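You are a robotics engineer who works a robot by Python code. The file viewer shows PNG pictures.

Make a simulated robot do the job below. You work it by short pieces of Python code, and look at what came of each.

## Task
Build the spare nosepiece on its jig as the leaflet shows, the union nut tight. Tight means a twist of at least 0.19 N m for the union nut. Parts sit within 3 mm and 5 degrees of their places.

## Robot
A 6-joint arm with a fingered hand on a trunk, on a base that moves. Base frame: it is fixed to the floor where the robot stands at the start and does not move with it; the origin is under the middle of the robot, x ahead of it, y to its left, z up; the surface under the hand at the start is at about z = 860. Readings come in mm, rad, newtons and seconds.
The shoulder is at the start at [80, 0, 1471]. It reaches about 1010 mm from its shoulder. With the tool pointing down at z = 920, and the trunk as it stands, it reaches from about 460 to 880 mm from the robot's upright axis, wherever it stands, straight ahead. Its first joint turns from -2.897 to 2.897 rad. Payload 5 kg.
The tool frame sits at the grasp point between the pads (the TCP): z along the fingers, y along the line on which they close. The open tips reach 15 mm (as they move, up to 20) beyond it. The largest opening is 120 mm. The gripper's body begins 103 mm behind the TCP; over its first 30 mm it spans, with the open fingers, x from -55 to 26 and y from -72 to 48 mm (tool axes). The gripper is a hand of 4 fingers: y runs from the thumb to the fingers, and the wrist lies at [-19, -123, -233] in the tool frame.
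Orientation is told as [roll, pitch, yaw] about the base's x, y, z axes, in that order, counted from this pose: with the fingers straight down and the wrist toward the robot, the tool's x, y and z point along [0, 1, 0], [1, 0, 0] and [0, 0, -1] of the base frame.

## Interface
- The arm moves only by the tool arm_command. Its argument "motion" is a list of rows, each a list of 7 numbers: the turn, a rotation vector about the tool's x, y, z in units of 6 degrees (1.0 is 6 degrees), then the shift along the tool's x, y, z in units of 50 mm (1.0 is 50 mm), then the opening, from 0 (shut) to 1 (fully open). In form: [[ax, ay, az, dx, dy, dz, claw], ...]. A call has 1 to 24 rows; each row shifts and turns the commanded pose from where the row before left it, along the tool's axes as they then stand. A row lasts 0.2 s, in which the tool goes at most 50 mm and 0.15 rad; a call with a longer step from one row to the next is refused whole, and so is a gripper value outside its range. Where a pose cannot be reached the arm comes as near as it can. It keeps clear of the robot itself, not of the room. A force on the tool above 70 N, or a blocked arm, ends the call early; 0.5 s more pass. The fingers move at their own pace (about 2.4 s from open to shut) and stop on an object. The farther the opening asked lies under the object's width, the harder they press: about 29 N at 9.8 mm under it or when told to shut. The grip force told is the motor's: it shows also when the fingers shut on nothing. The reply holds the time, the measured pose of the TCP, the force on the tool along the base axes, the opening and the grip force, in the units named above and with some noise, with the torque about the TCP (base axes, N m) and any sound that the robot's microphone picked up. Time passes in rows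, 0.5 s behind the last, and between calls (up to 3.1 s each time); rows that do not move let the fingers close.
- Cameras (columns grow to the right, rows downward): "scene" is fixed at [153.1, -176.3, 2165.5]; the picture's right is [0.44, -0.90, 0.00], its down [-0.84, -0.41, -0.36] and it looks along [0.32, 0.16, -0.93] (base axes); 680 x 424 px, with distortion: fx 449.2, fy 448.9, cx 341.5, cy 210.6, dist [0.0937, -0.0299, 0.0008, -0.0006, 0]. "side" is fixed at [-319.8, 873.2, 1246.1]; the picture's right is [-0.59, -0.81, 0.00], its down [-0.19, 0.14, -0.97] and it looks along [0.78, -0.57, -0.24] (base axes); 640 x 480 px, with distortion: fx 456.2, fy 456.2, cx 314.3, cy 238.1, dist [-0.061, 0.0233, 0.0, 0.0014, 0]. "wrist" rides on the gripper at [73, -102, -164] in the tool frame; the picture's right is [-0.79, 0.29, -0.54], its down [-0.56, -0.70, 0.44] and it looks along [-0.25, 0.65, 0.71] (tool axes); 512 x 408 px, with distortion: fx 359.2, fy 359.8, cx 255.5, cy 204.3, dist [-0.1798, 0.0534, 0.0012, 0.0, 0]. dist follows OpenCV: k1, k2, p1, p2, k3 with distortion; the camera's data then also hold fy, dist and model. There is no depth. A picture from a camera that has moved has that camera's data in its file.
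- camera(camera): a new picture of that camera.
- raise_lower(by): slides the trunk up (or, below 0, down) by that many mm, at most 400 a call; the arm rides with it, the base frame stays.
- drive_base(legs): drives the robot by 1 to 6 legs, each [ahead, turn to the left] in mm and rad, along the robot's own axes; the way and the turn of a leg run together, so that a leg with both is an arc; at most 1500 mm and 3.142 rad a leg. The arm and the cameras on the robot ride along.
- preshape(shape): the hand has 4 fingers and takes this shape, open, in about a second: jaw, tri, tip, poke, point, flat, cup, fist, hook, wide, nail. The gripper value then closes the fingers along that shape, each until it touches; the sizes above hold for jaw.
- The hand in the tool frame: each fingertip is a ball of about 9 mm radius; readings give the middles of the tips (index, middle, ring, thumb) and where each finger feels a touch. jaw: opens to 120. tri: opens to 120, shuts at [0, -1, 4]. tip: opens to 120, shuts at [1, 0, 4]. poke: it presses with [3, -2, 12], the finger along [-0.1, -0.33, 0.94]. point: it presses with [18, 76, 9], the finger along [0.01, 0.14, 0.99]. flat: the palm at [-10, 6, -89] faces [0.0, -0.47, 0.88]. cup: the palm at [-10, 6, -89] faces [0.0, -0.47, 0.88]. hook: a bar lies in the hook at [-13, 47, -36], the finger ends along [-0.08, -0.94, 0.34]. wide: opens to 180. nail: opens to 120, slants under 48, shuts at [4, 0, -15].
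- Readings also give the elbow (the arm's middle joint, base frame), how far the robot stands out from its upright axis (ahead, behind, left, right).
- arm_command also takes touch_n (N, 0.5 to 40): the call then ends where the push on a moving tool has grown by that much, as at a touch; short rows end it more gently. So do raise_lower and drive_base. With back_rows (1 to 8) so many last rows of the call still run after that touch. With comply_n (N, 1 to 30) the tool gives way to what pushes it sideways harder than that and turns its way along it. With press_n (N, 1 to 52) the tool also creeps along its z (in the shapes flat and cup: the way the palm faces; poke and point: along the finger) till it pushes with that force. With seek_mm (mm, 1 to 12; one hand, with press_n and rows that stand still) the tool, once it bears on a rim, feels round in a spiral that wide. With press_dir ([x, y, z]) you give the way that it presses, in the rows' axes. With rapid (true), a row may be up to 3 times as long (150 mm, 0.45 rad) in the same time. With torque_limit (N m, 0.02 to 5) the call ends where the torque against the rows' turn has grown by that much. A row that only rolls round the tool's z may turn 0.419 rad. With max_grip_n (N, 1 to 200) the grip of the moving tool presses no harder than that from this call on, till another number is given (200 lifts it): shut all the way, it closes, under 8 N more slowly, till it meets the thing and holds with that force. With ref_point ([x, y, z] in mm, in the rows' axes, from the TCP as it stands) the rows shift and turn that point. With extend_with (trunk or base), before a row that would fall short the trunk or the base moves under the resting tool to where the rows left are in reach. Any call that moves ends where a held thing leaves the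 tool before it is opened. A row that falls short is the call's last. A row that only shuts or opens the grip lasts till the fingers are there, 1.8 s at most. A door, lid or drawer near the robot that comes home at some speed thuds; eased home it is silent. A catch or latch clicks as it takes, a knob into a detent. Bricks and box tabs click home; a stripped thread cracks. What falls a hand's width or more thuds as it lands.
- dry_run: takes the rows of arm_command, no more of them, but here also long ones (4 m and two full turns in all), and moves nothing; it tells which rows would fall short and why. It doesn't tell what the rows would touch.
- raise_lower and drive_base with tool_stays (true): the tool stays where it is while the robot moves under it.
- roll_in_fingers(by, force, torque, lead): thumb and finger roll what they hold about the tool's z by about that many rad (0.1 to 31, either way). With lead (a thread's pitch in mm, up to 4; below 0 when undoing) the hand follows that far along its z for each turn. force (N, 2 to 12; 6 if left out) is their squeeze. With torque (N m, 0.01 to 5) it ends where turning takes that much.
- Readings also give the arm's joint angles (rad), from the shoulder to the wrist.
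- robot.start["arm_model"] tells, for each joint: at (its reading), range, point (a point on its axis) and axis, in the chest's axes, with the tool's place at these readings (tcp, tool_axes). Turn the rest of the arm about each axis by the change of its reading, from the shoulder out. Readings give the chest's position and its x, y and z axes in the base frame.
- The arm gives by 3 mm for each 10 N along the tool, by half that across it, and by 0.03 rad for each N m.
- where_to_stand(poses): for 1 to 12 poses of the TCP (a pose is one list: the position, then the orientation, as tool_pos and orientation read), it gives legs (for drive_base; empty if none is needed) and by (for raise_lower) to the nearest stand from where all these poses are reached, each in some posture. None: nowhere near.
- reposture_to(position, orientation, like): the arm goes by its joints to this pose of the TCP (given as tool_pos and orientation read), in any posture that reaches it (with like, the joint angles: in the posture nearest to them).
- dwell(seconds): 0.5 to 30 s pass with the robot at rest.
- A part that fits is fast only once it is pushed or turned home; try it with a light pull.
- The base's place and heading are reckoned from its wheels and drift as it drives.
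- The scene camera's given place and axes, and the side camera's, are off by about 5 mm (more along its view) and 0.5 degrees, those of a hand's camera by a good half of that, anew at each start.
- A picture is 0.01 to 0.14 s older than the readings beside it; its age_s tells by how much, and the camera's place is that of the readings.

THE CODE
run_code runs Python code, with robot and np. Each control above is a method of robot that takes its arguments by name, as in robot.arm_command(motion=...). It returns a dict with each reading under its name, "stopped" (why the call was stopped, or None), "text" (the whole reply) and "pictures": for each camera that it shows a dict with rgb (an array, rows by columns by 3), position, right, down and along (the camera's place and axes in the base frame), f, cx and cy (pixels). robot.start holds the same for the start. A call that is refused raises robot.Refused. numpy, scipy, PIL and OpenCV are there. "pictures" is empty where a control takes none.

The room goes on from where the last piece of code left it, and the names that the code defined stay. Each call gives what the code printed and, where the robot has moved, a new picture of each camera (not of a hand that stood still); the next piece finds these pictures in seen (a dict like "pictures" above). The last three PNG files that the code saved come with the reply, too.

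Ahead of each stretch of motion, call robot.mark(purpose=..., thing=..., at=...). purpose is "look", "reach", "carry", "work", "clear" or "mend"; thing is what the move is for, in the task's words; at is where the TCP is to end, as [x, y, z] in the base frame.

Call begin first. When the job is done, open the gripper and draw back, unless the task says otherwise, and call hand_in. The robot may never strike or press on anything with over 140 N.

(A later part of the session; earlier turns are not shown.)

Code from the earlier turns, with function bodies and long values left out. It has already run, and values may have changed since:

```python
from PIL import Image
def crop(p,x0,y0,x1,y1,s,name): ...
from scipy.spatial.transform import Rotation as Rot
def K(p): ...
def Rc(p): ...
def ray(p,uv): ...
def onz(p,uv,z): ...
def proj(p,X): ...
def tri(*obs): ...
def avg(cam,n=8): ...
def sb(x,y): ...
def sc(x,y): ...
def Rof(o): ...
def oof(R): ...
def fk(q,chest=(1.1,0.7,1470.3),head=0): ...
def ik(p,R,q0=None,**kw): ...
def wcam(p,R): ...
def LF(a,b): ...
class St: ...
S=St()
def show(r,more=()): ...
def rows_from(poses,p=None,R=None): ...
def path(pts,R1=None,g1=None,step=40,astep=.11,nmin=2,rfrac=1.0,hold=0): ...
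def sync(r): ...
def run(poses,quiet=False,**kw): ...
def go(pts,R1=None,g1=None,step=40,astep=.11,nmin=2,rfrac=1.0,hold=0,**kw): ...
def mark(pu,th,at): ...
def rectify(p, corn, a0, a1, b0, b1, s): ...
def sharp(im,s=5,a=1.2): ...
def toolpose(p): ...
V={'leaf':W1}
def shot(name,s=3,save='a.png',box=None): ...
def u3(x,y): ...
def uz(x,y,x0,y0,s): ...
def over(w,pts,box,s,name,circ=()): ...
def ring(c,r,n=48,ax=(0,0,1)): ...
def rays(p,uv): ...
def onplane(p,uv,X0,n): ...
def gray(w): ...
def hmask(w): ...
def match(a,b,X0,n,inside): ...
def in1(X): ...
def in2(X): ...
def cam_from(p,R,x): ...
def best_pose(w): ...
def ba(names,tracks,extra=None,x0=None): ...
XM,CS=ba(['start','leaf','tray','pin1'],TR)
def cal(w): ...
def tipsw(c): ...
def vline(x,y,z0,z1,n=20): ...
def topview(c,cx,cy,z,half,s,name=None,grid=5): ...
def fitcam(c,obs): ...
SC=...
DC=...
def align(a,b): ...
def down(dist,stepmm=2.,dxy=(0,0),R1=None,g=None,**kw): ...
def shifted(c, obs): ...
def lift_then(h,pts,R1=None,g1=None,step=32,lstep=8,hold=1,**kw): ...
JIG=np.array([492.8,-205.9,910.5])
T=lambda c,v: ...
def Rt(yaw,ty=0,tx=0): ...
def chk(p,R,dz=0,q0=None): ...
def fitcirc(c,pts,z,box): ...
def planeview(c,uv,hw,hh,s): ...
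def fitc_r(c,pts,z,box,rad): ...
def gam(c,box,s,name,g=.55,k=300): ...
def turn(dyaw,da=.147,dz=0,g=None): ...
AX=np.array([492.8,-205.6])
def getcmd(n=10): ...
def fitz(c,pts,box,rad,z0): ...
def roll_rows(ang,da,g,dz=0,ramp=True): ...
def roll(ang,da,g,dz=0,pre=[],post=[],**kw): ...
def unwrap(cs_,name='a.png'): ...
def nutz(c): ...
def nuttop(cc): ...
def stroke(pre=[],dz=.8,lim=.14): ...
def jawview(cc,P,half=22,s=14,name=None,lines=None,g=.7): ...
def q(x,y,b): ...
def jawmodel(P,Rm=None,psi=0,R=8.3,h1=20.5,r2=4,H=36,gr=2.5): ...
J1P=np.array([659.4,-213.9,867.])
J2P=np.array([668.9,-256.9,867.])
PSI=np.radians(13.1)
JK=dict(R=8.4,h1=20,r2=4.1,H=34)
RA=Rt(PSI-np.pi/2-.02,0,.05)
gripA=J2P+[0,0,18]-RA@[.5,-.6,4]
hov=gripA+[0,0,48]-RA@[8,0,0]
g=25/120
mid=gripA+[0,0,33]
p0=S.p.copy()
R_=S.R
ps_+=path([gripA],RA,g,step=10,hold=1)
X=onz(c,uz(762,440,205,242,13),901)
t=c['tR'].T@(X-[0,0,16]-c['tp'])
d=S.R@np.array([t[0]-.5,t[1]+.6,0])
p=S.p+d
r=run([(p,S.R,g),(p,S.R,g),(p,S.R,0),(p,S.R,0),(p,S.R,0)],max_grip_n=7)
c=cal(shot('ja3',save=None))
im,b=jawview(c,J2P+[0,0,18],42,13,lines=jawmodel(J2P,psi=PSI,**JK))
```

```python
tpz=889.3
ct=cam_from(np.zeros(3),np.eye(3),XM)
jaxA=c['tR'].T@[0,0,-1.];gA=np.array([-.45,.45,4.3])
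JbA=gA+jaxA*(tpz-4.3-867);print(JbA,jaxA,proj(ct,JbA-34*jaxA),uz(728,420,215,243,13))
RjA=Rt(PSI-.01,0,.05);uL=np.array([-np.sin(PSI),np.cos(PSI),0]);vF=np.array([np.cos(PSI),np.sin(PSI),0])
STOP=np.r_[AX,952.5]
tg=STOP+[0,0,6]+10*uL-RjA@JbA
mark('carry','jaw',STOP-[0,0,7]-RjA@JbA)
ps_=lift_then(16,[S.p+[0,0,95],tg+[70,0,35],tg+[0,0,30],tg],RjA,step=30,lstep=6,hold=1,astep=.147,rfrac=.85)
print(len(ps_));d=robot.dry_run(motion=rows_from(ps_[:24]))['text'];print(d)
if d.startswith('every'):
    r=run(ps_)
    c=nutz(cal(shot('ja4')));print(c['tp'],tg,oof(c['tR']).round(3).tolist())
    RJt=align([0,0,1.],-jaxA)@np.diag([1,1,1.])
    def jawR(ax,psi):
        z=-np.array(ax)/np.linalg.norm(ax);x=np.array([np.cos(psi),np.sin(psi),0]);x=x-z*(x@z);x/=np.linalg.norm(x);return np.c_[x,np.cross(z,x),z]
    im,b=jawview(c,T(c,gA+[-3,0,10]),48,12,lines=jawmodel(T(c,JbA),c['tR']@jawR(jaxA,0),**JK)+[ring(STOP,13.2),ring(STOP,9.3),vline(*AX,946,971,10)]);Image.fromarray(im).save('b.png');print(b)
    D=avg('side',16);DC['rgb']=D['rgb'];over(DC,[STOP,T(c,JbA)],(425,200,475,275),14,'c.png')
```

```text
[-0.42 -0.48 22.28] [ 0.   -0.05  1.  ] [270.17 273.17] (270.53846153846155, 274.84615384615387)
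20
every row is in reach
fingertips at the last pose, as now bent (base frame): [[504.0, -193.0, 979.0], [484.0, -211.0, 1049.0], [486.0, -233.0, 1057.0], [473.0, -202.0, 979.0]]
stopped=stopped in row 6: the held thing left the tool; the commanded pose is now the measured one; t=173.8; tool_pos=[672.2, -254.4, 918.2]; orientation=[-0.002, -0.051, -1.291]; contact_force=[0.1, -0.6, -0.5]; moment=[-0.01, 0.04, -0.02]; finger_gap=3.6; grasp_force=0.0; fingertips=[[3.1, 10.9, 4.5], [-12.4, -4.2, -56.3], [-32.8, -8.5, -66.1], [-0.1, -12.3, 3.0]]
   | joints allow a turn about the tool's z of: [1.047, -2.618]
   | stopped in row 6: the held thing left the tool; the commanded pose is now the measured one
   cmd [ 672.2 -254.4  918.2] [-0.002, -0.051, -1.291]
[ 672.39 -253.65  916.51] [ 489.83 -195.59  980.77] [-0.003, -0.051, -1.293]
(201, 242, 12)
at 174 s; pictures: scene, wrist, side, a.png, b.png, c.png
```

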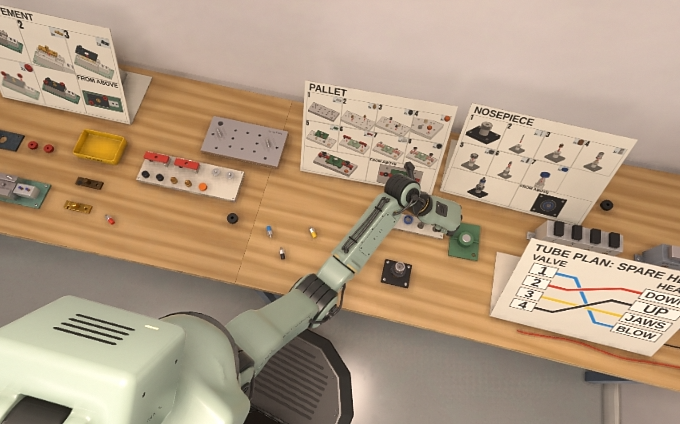

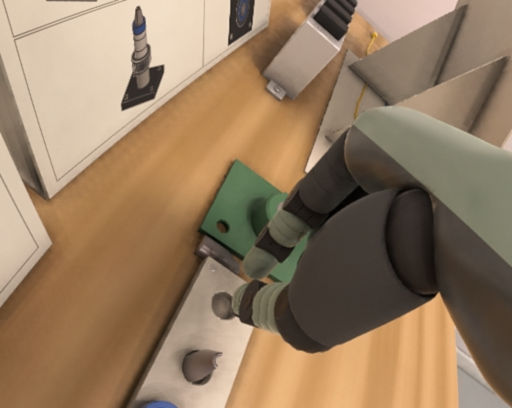

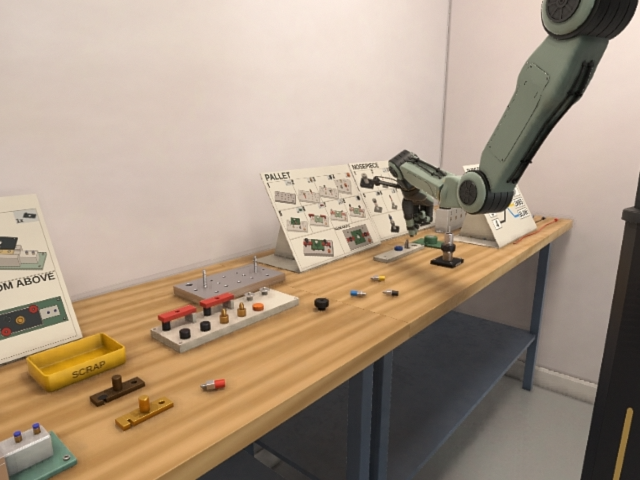

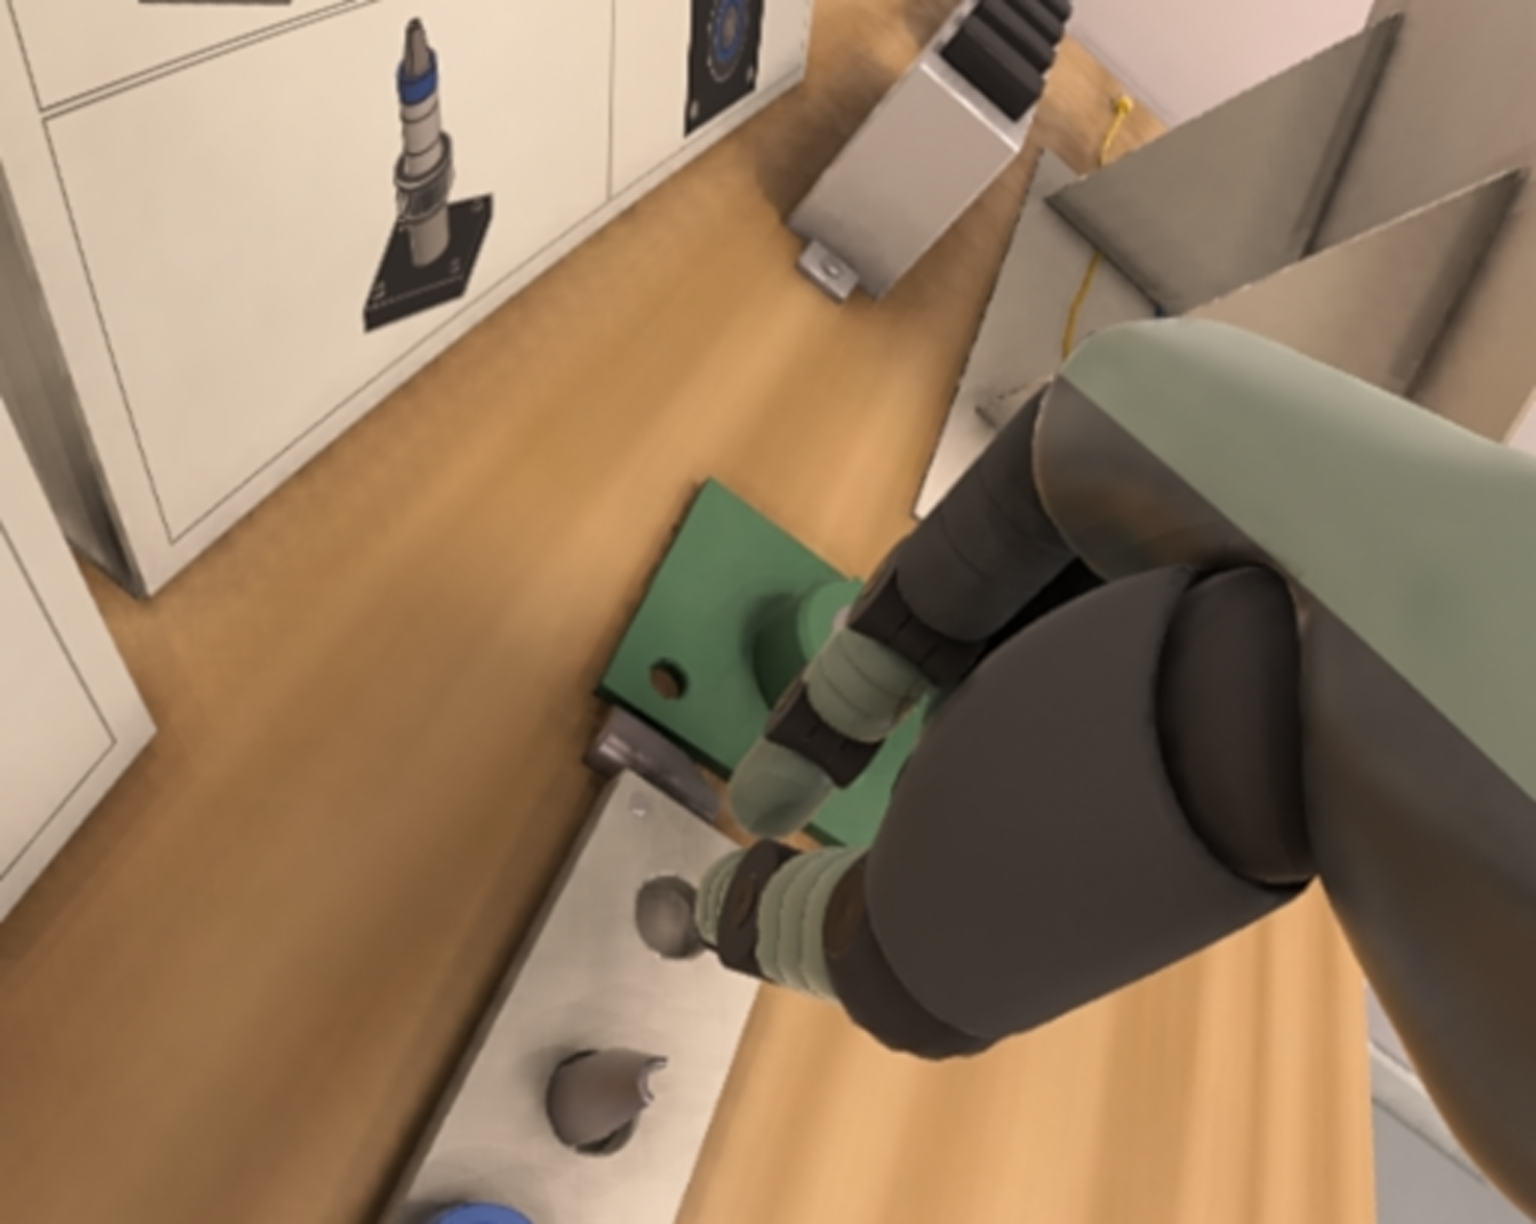

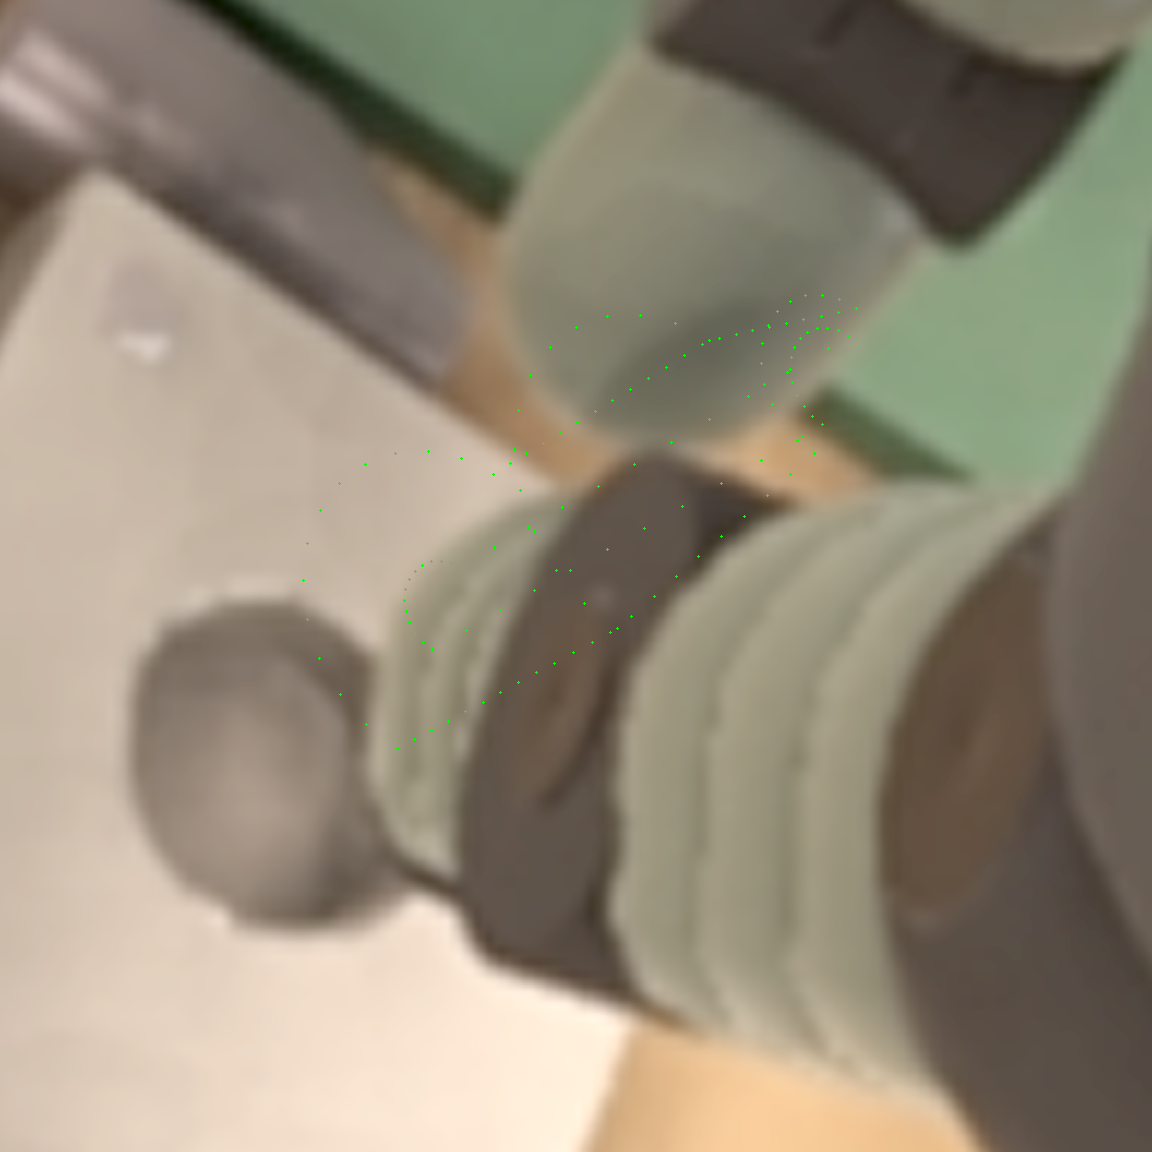

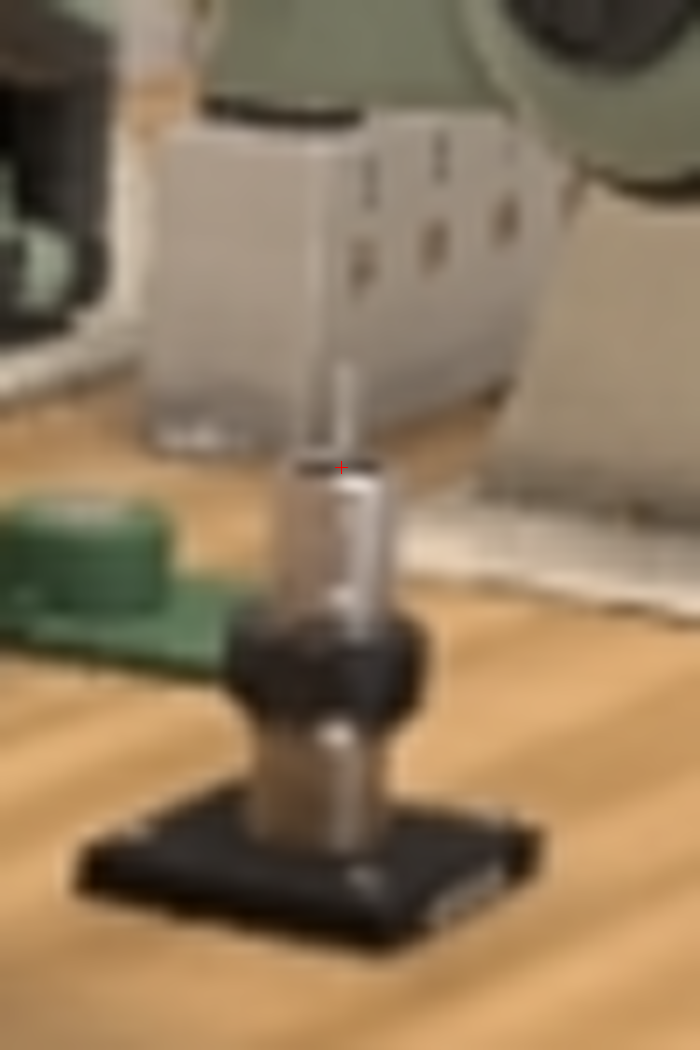

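```python
import inspect
print(S.p, oof(S.R), S.g)
```

```text
[ 672.2 -254.4  918.2] [-0.   -0.05 -1.29] 0
at 174 s; pictures: none, as the robot has not moved
```

```python
w=shot('fj0',3,'a.png');c=cal(w)
sc=avg('scene',16);SC['rgb']=sc['rgb'];sd=avg('side',16);DC['rgb']=sd['rgb']
P=np.array([690,-288,865.])
print(proj(c,P),proj(SC,P),proj(DC,P))
a,_=jawview(c,P,40,12);Image.fromarray(a).save('b.png')
a,_=jawview(SC,P,30,12);b,_=jawview(DC,P,30,12);Image.fromarray(np.hstack([a,b])).save('c.png')
print(c['position'])
```

```text
[223.01 256.23] [446.48 227.59] [415.09 244.31]
[ 715.23 -128.09 1074.  ]
at 174 s; pictures: a.png, b.png, c.png
```

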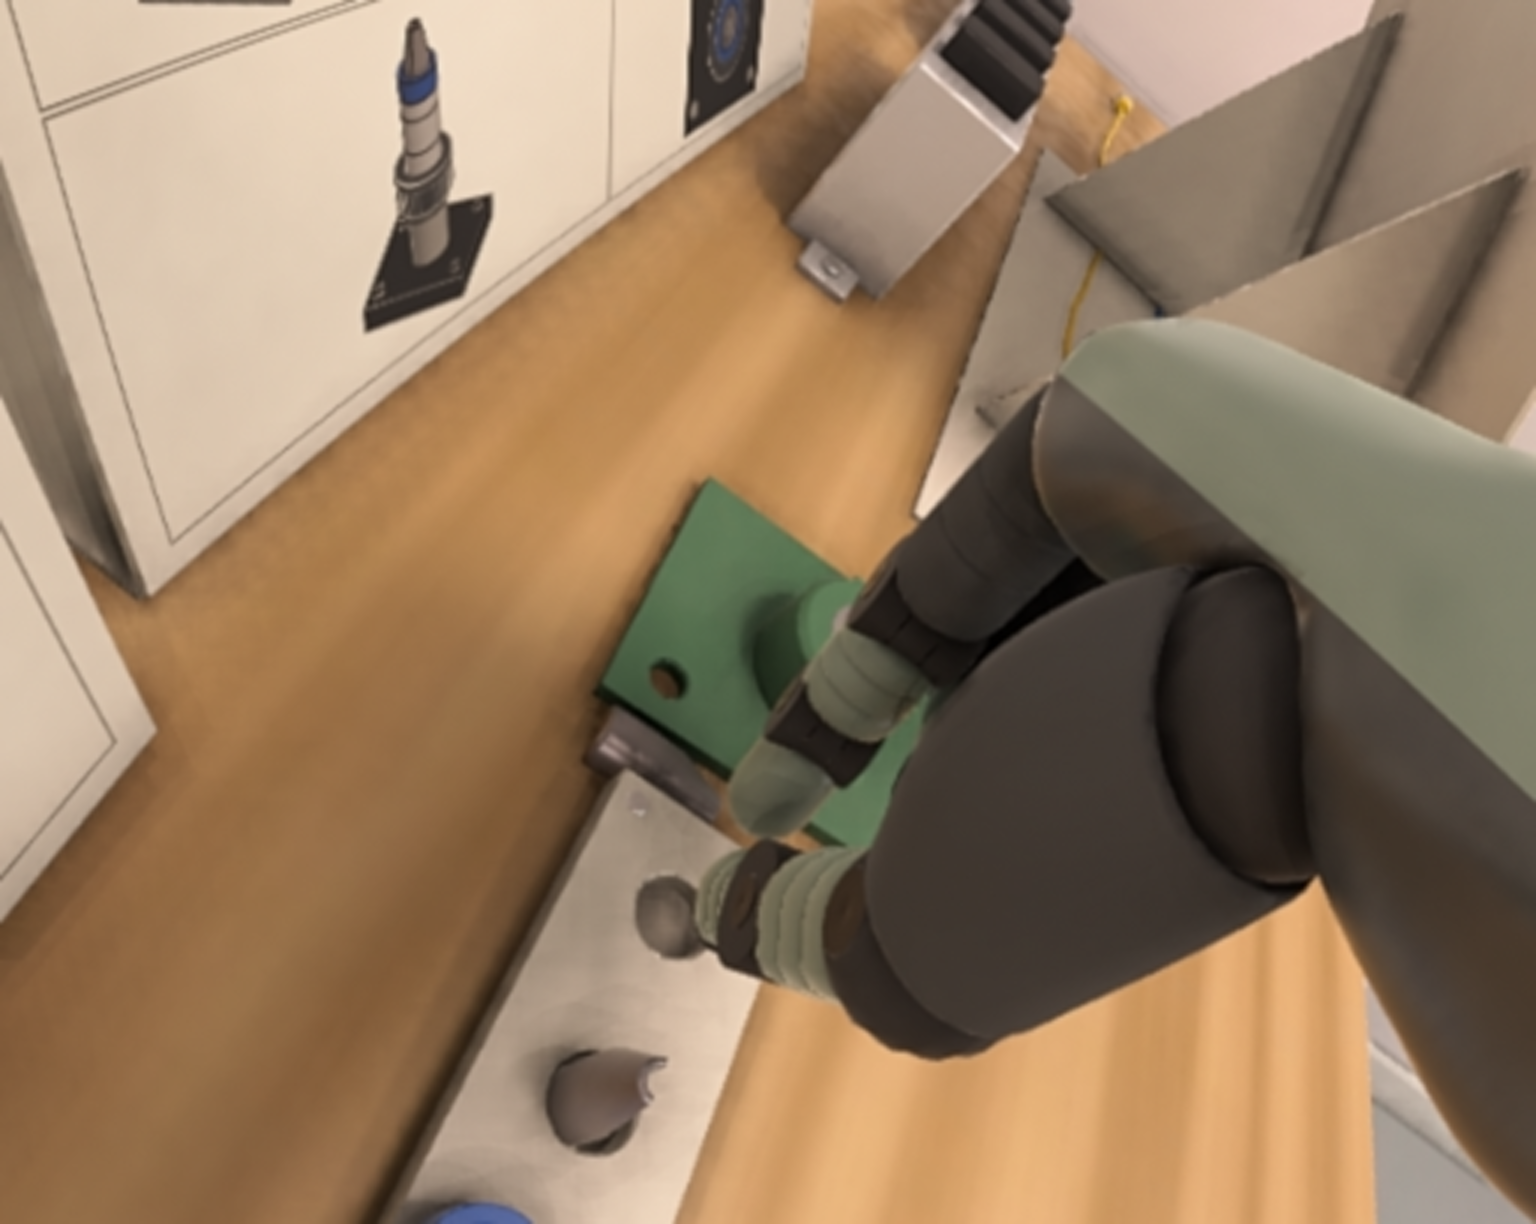

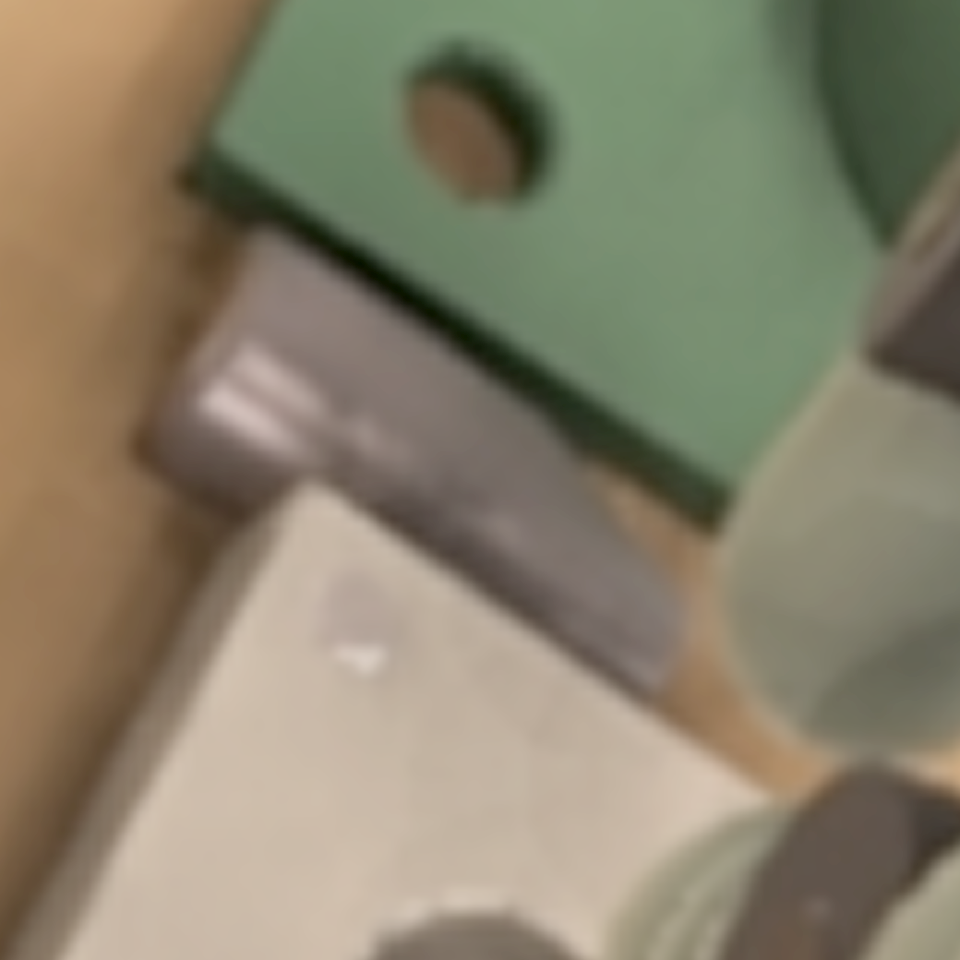

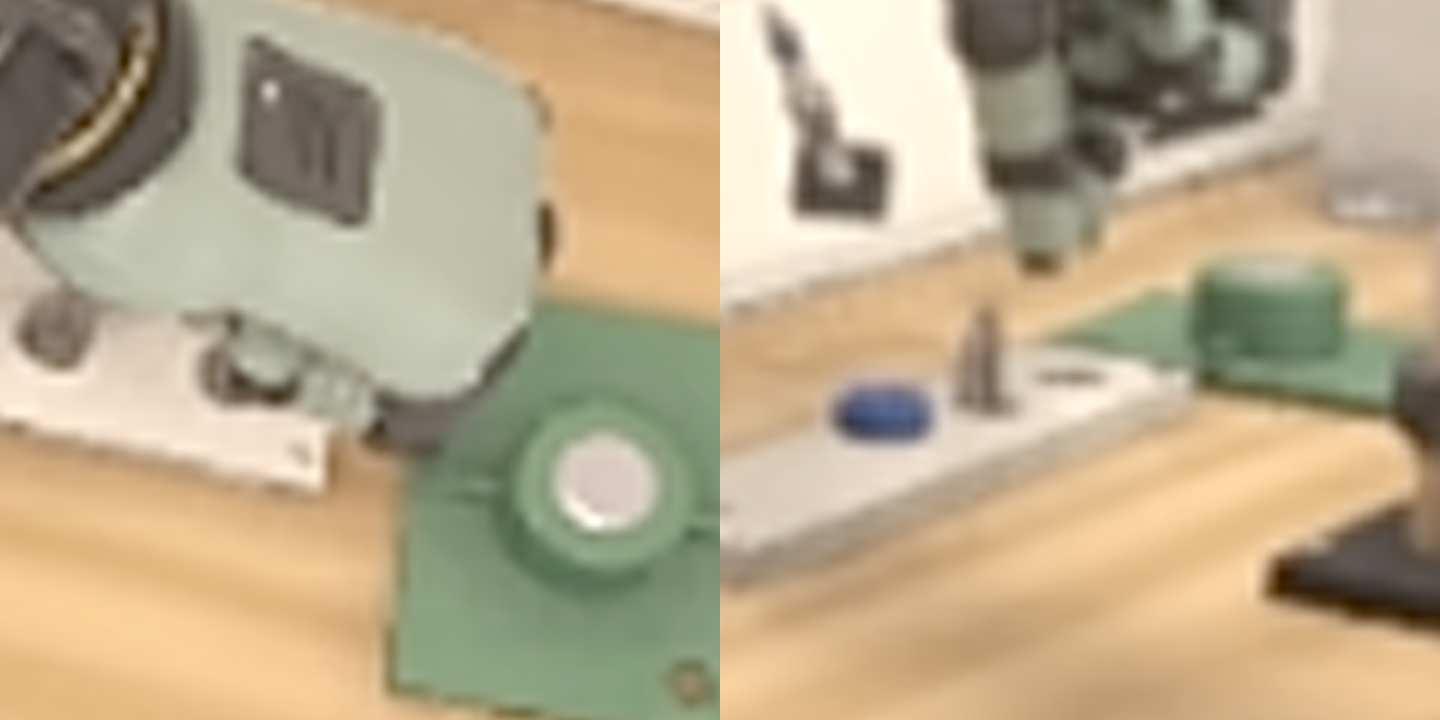

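```python
u=proj(c,P);x0,y0=int(round(u[0]))-40,int(round(u[1]))-40
B=lambda x,y:uz(x,y,x0,y0,12)
print('tray corner',onz(c,B(312,480),872),onz(c,B(760,795),872),onz(c,B(60,958),872))
print('green bottom',onz(c,B(180,185),860),onz(c,B(715,535),860),onz(c,B(590,455),860))
for z in(864,865,866,867):print('green top',z,onz(c,B(210,148),z),onz(c,B(728,490),z))
for z in(860,864,868): print(z,[onz(c,B(*p),z).round(1) for p in[(140,445),(255,230),(688,610),(660,695),(240,520),(575,440)]])
im=topview(c,690,-290,864,40,12,'a.png')
```

```text
tray corner [ 698.67 -274.12  872.  ] [ 666.59 -281.28  872.  ] [ 691.3  -241.02  872.  ]
green bottom [ 716.11 -291.16  860.  ] [ 676.3  -302.38  860.  ] [ 685.8  -299.62  860.  ]
green top 864 [ 716.46 -291.73  864.  ] [ 678.19 -302.44  864.  ]
green top 865 [ 716.46 -290.95  865.  ] [ 678.37 -301.61  865.  ]
green top 866 [ 716.45 -290.17  866.  ] [ 678.55 -300.78  866.  ]
green top 867 [ 716.45 -289.39  867.  ] [ 678.72 -299.95  867.  ]
860 [array([ 706.6, -275.6,  860. ]), array([ 710.9, -292.9,  860. ]), array([ 674.6, -296.6,  860. ]), array([ 672.6, -290.3,  860. ]), array([ 699.2, -277. ,  860. ]), array([ 687.2, -299.6,  860. ])]
864 [array([ 706.8, -272.8,  864. ]), array([ 711. , -289.8,  864. ]), array([ 675.4, -293.4,  864. ]), array([ 673.4, -287.3,  864. ]), array([ 699.5, -274.2,  864. ]), array([ 687.7, -296.4,  864. ])]
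868 [array([ 706.9, -270.1,  868. ]), array([ 711. , -286.8,  868. ]), array([ 676.1, -290.3,  868. ]), array([ 674.2, -284.2,  868. ]), array([ 699.8, -271.4,  868. ]), array([ 688.2, -293.2,  868. ])]
at 174 s; pictures: a.png
```

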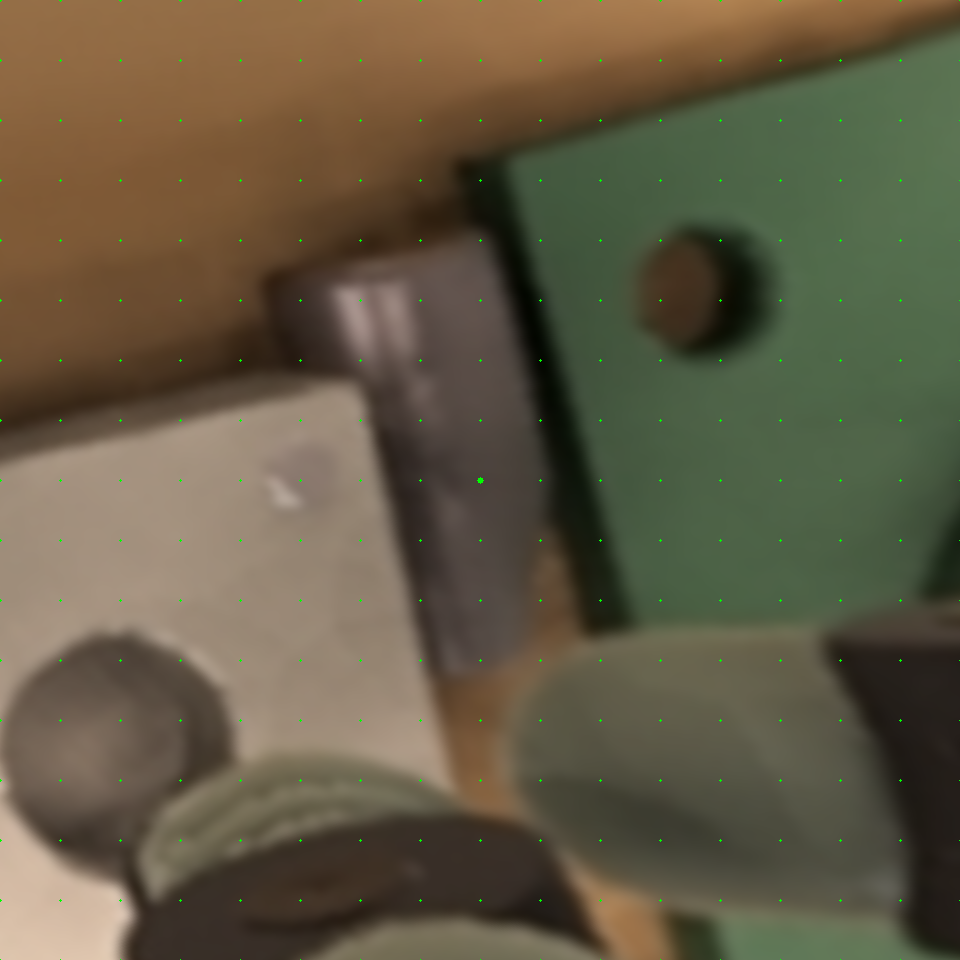

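```python
print(list(V.keys()))
ims=[]
for k in [k for k in V if k.startswith('ja')]:
    cc=cal(V[k]);print(k,cc['tp'],V[k]['r']['text'] if V[k].get('r') else None);print()
    ims.append(jawview(cc,np.array([668.9,-256.9,885.]),45,7)[0])
while len(ims)%2: ims.append(ims[-1]*0)
Image.fromarray(np.vstack([np.hstack(ims[i:i+2]) for i in range(0,len(ims),2)])).save('a.png')
```

```text
['leaf', 'tray', 'pin1', 'start', 'pin2', 'pin3', 'jig1', 'jig2', 'jig3', 'jig4', 'jig5', 'jig6', 'jig7', 'bush1', 'bush2', 'bush3', 'bush4', 'bush5', 'bush6', 'sl1', 'sl2', 'sl3', 'sl4', 'sl5', 'sl6', 'leaf2', 'nut1', 'nut2', 'nut3', 'nut4', 'nut5', 'nut6', 'nut7', 'nut8', 'nut9', 'nut10', 'nut11', 'nut12', 'nut13', 'ns1', 'ns2', 'ns3', 'ns4', 'tight', 'ja1', 'ja2', 'ja3', 'ja4', 'fj0']
ja1 [ 660.64 -259.62  933.83] t: 164.2
tool_pos: [661.2, -258.0, 934.2]
orientation: [-0.001, -0.05, -1.374]
contact_force: [0.1, -0.6, -0.2]
moment: [-0.01, 0.03, 0.01]
finger_gap: 109.4
grasp_force: 0.1
shape: tip
fingertips: [[0.8, 67.8, 2.4], [-12.2, -2.8, -53.4], [-33.4, -7.8, -65.1], [-0.7, -70.1, 2.1]]
joint angles: [0.239, 0.452, 0.0, 1.381, -0.62, -1.508, 1.066]
elbow: [286.9, -50.7, 1109.5]
trunk travel left (down, up): [-739.0, 101.0]
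robot x, y, heading: [-0.2, -1.1, -0.003]
stands out: [725.0, 296.0, 338.0, 338.0]
chest position: [0.7, 0.3, 1459.3]
chest axes: [[1.0, 0.0, -0.0001], [0.0, 1.0, 0.0001], [0.0001, -0.0001, 1.0]]

ja2 [ 666.16 -260.04  889.18] t: 169.9
tool_pos: [667.8, -259.9, 889.7]
orientation: [-0.001, -0.049, -1.356]
contact_force: [-0.4, -1.0, -0.2]
moment: [-0.03, 0.0, -0.01]
finger_gap: 27.1
grasp_force: 0.0
shape: tip
fingertips: [[0.6, 21.4, 5.3], [-11.0, -3.6, -56.5], [-33.4, -7.8, -65.1], [0.2, -21.8, 2.4]]
joint angles: [0.241, 0.454, 0.0, 1.248, -0.625, -1.391, 1.129]
elbow: [287.8, -49.2, 1114.0]
joints allow a turn about the tool's z of: [0.873, -2.443]
trunk travel left (down, up): [-739.0, 101.0]
robot x, y, heading: [-0.2, -1.1, -0.003]
stands out: [729.0, 296.0, 338.0, 338.0]
chest position: [0.5, 0.4, 1459.3]
chest axes: [[1.0, 0.0, 0.0], [0.0, 1.0, 0.0], [0.0, 0.0, 1.0]]

ja3 [ 671.39 -256.41  888.59] t: 172.2
tool_pos: [669.5, -255.4, 890.1]
orientation: [-0.001, -0.049, -1.356]
contact_force: [1.0, 0.5, 0.5]
mean force: [-0.12, -0.11, 0.41]
moment: [-0.03, 0.01, 0.03]
finger_gap: 15.6
grasp_force: 6.8
shape: tip
fingertips: [[2.6, 15.6, 5.2], [-11.2, -4.3, -67.4], [-32.7, -7.2, -75.5], [0.5, -15.8, 3.7]]
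touch: [[-0.1, 9.2, 5.5], -, -, [-0.8, -8.3, 6.7]]
joint angles: [0.234, 0.459, 0.0, 1.239, -0.627, -1.393, 1.136]
elbow: [292.4, -48.8, 1112.2]
joints allow a turn about the tool's z of: [0.873, -2.443]
trunk travel left (down, up): [-739.0, 101.0]
robot x, y, heading: [-0.2, -1.1, -0.003]
stands out: [732.0, 296.0, 338.0, 338.0]
chest position: [0.5, 0.3, 1459.3]
chest axes: [[1.0, 0.0, 0.0], [0.0, 1.0, 0.0], [0.0, 0.0, 1.0]]

ja4 [ 672.39 -253.65  916.51] t: 173.8
tool_pos: [672.2, -254.4, 918.2]
orientation: [-0.002, -0.051, -1.291]
contact_force: [0.1, -0.6, -0.5]
moment: [-0.01, 0.04, -0.02]
finger_gap: 3.6
grasp_force: 0.0
shape: tip
fingertips: [[3.1, 10.9, 4.5], [-12.4, -4.2, -56.3], [-32.8, -8.5, -66.1], [-0.1, -12.3, 3.0]]
joint angles: [0.239, 0.447, 0.0, 1.34, -0.597, -1.426, 1.03]
elbow: [284.4, -50.0, 1110.1]
joints allow a turn about the tool's z of: [1.047, -2.618]
trunk travel left (down, up): [-739.0, 101.0]
robot x, y, heading: [-0.2, -1.1, -0.003]
stands out: [726.0, 296.0, 338.0, 338.0]
chest position: [0.9, 0.1, 1459.7]
chest axes: [[1.0, 0.0, -0.0012], [0.0, 1.0, -0.0001], [0.0012, 0.0001, 1.0]]
stopped in row 6: the held thing left the tool; the commanded pose is now the measured one
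at 174 s; pictures: a.png
```

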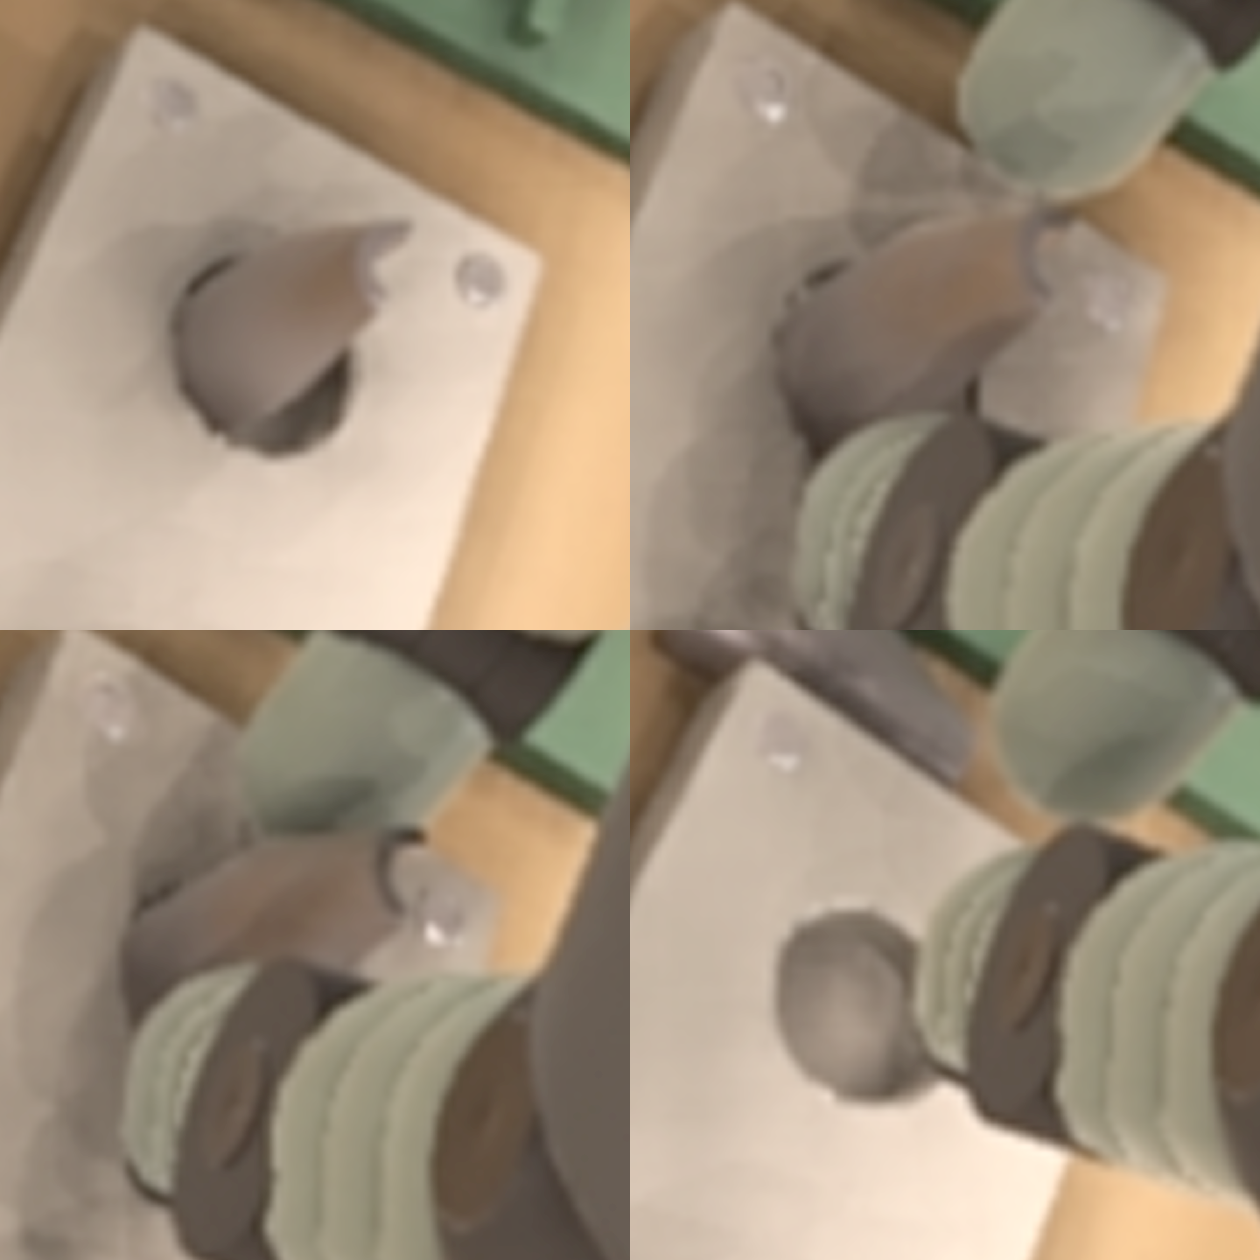

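```python
print(JK,J1P,J2P)
ims=[]
for k in ['ja2','ja3']:
    cc=cal(V[k]);t=np.array(V[k]['r'].get('touch',[]),dtype=object)
    L=jawmodel(np.array(J2P),None,PSI if PSI<1 else np.radians(PSI),**JK)
    if k=='ja3': L+=[np.array([T(cc,[-0.1,9.2,5.5]),T(cc,[-0.8,-8.3,6.7])])];print(L[-1])
    ims.append(jawview(cc,np.array([668.9,-256.9,885.]),32,12,lines=L)[0])
Image.fromarray(np.hstack(ims)).save('a.png')
def lying(Pb,psi,roll_=0):
    z=-np.array([np.cos(psi),np.sin(psi),0]);x=np.array([0,0,1.]);Rm=np.c_[x,np.cross(z,x),z]@Rot.from_euler('z',roll_).as_matrix()
    return jawmodel(np.array(Pb,float),Rm,**JK)
c=cal(V['fj0'])
a=jawview(c,P,32,15,lines=lying([708.2,-283.8,860],np.radians(14)))[0];Image.fromarray(a).save('b.png')
```

```text
{'R': 8.4, 'h1': 20, 'r2': 4.1, 'H': 34} [ 659.4 -213.9  867. ] [ 668.9 -256.9  867. ]
[[ 673.32 -265.68  883.57]
 [ 668.88 -248.83  881.47]]
at 174 s; pictures: a.png, b.png
```

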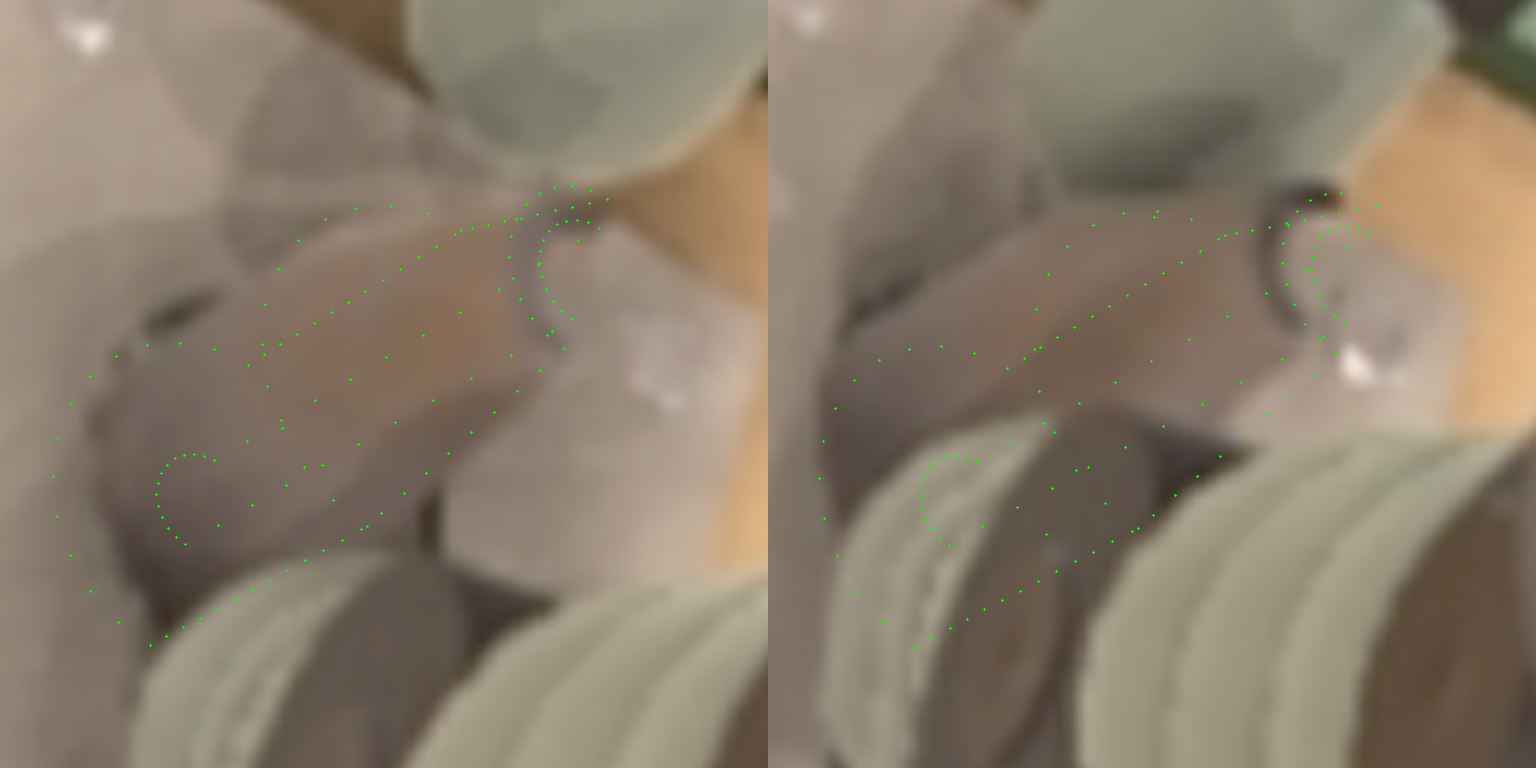

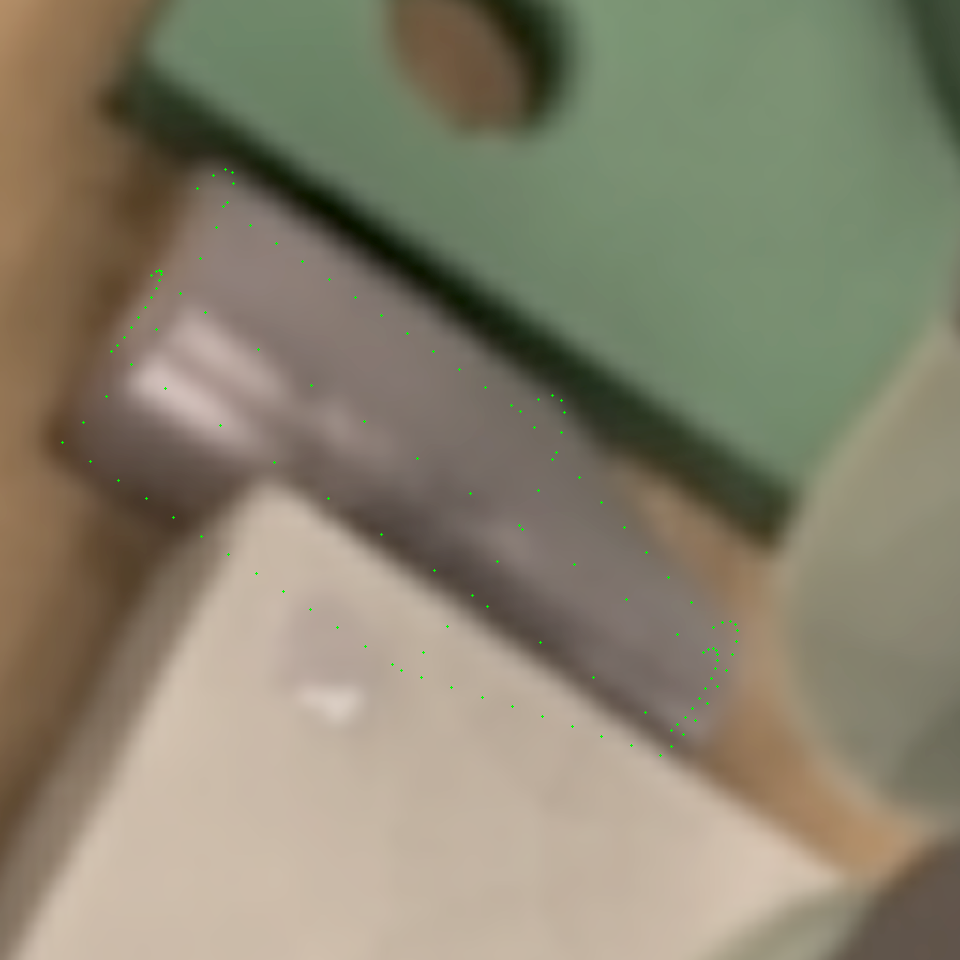

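```python
crop(SC,0,0,680,424,2,'a.png');crop(DC,0,0,640,480,2,'b.png')
print(robot.start['arm_model'])
```

```text
{'at': [-0.35552, 0.58259, 0.0, 1.81165, -0.21537, -1.77448, 0.24417], 'range': [[-2.86234, 2.86234], [-1.15192, 2.16421], [0.0, 0.0], [0.03491, 2.56563], [-2.86234, 2.86234], [-2.00713, 2.00713], [-3.00197, 3.00197]], 'point': [[79.8, -0.1, 105.1], [79.9, -0.1, 0.1], [142.9, 23.3, -101.9], [320.2, 89.2, -318.5], [416.1, 124.8, -265.1], [563.3, 179.5, -95.5], [605.5, 179.5, -151.4]], 'axis': [[0.0001, 0.0001, -1.0], [0.3482, -0.9374, 0.0], [0.0, 0.0, 0.0], [0.3482, -0.9374, 0.0], [0.6371, 0.2366, 0.7336], [0.1931, -0.9704, 0.1452], [0.6019, 0.0002, -0.7986]], 'slides': [False, False, False, False, False, False, False], 'tcp': [686.3, 199.0, -328.5], 'tool_axes': [[-0.0001, 1.0, 0.0002], [1.0, 0.0001, 0.0001], [0.0001, 0.0002, -1.0]]}
at 174 s; pictures: a.png, b.png
```

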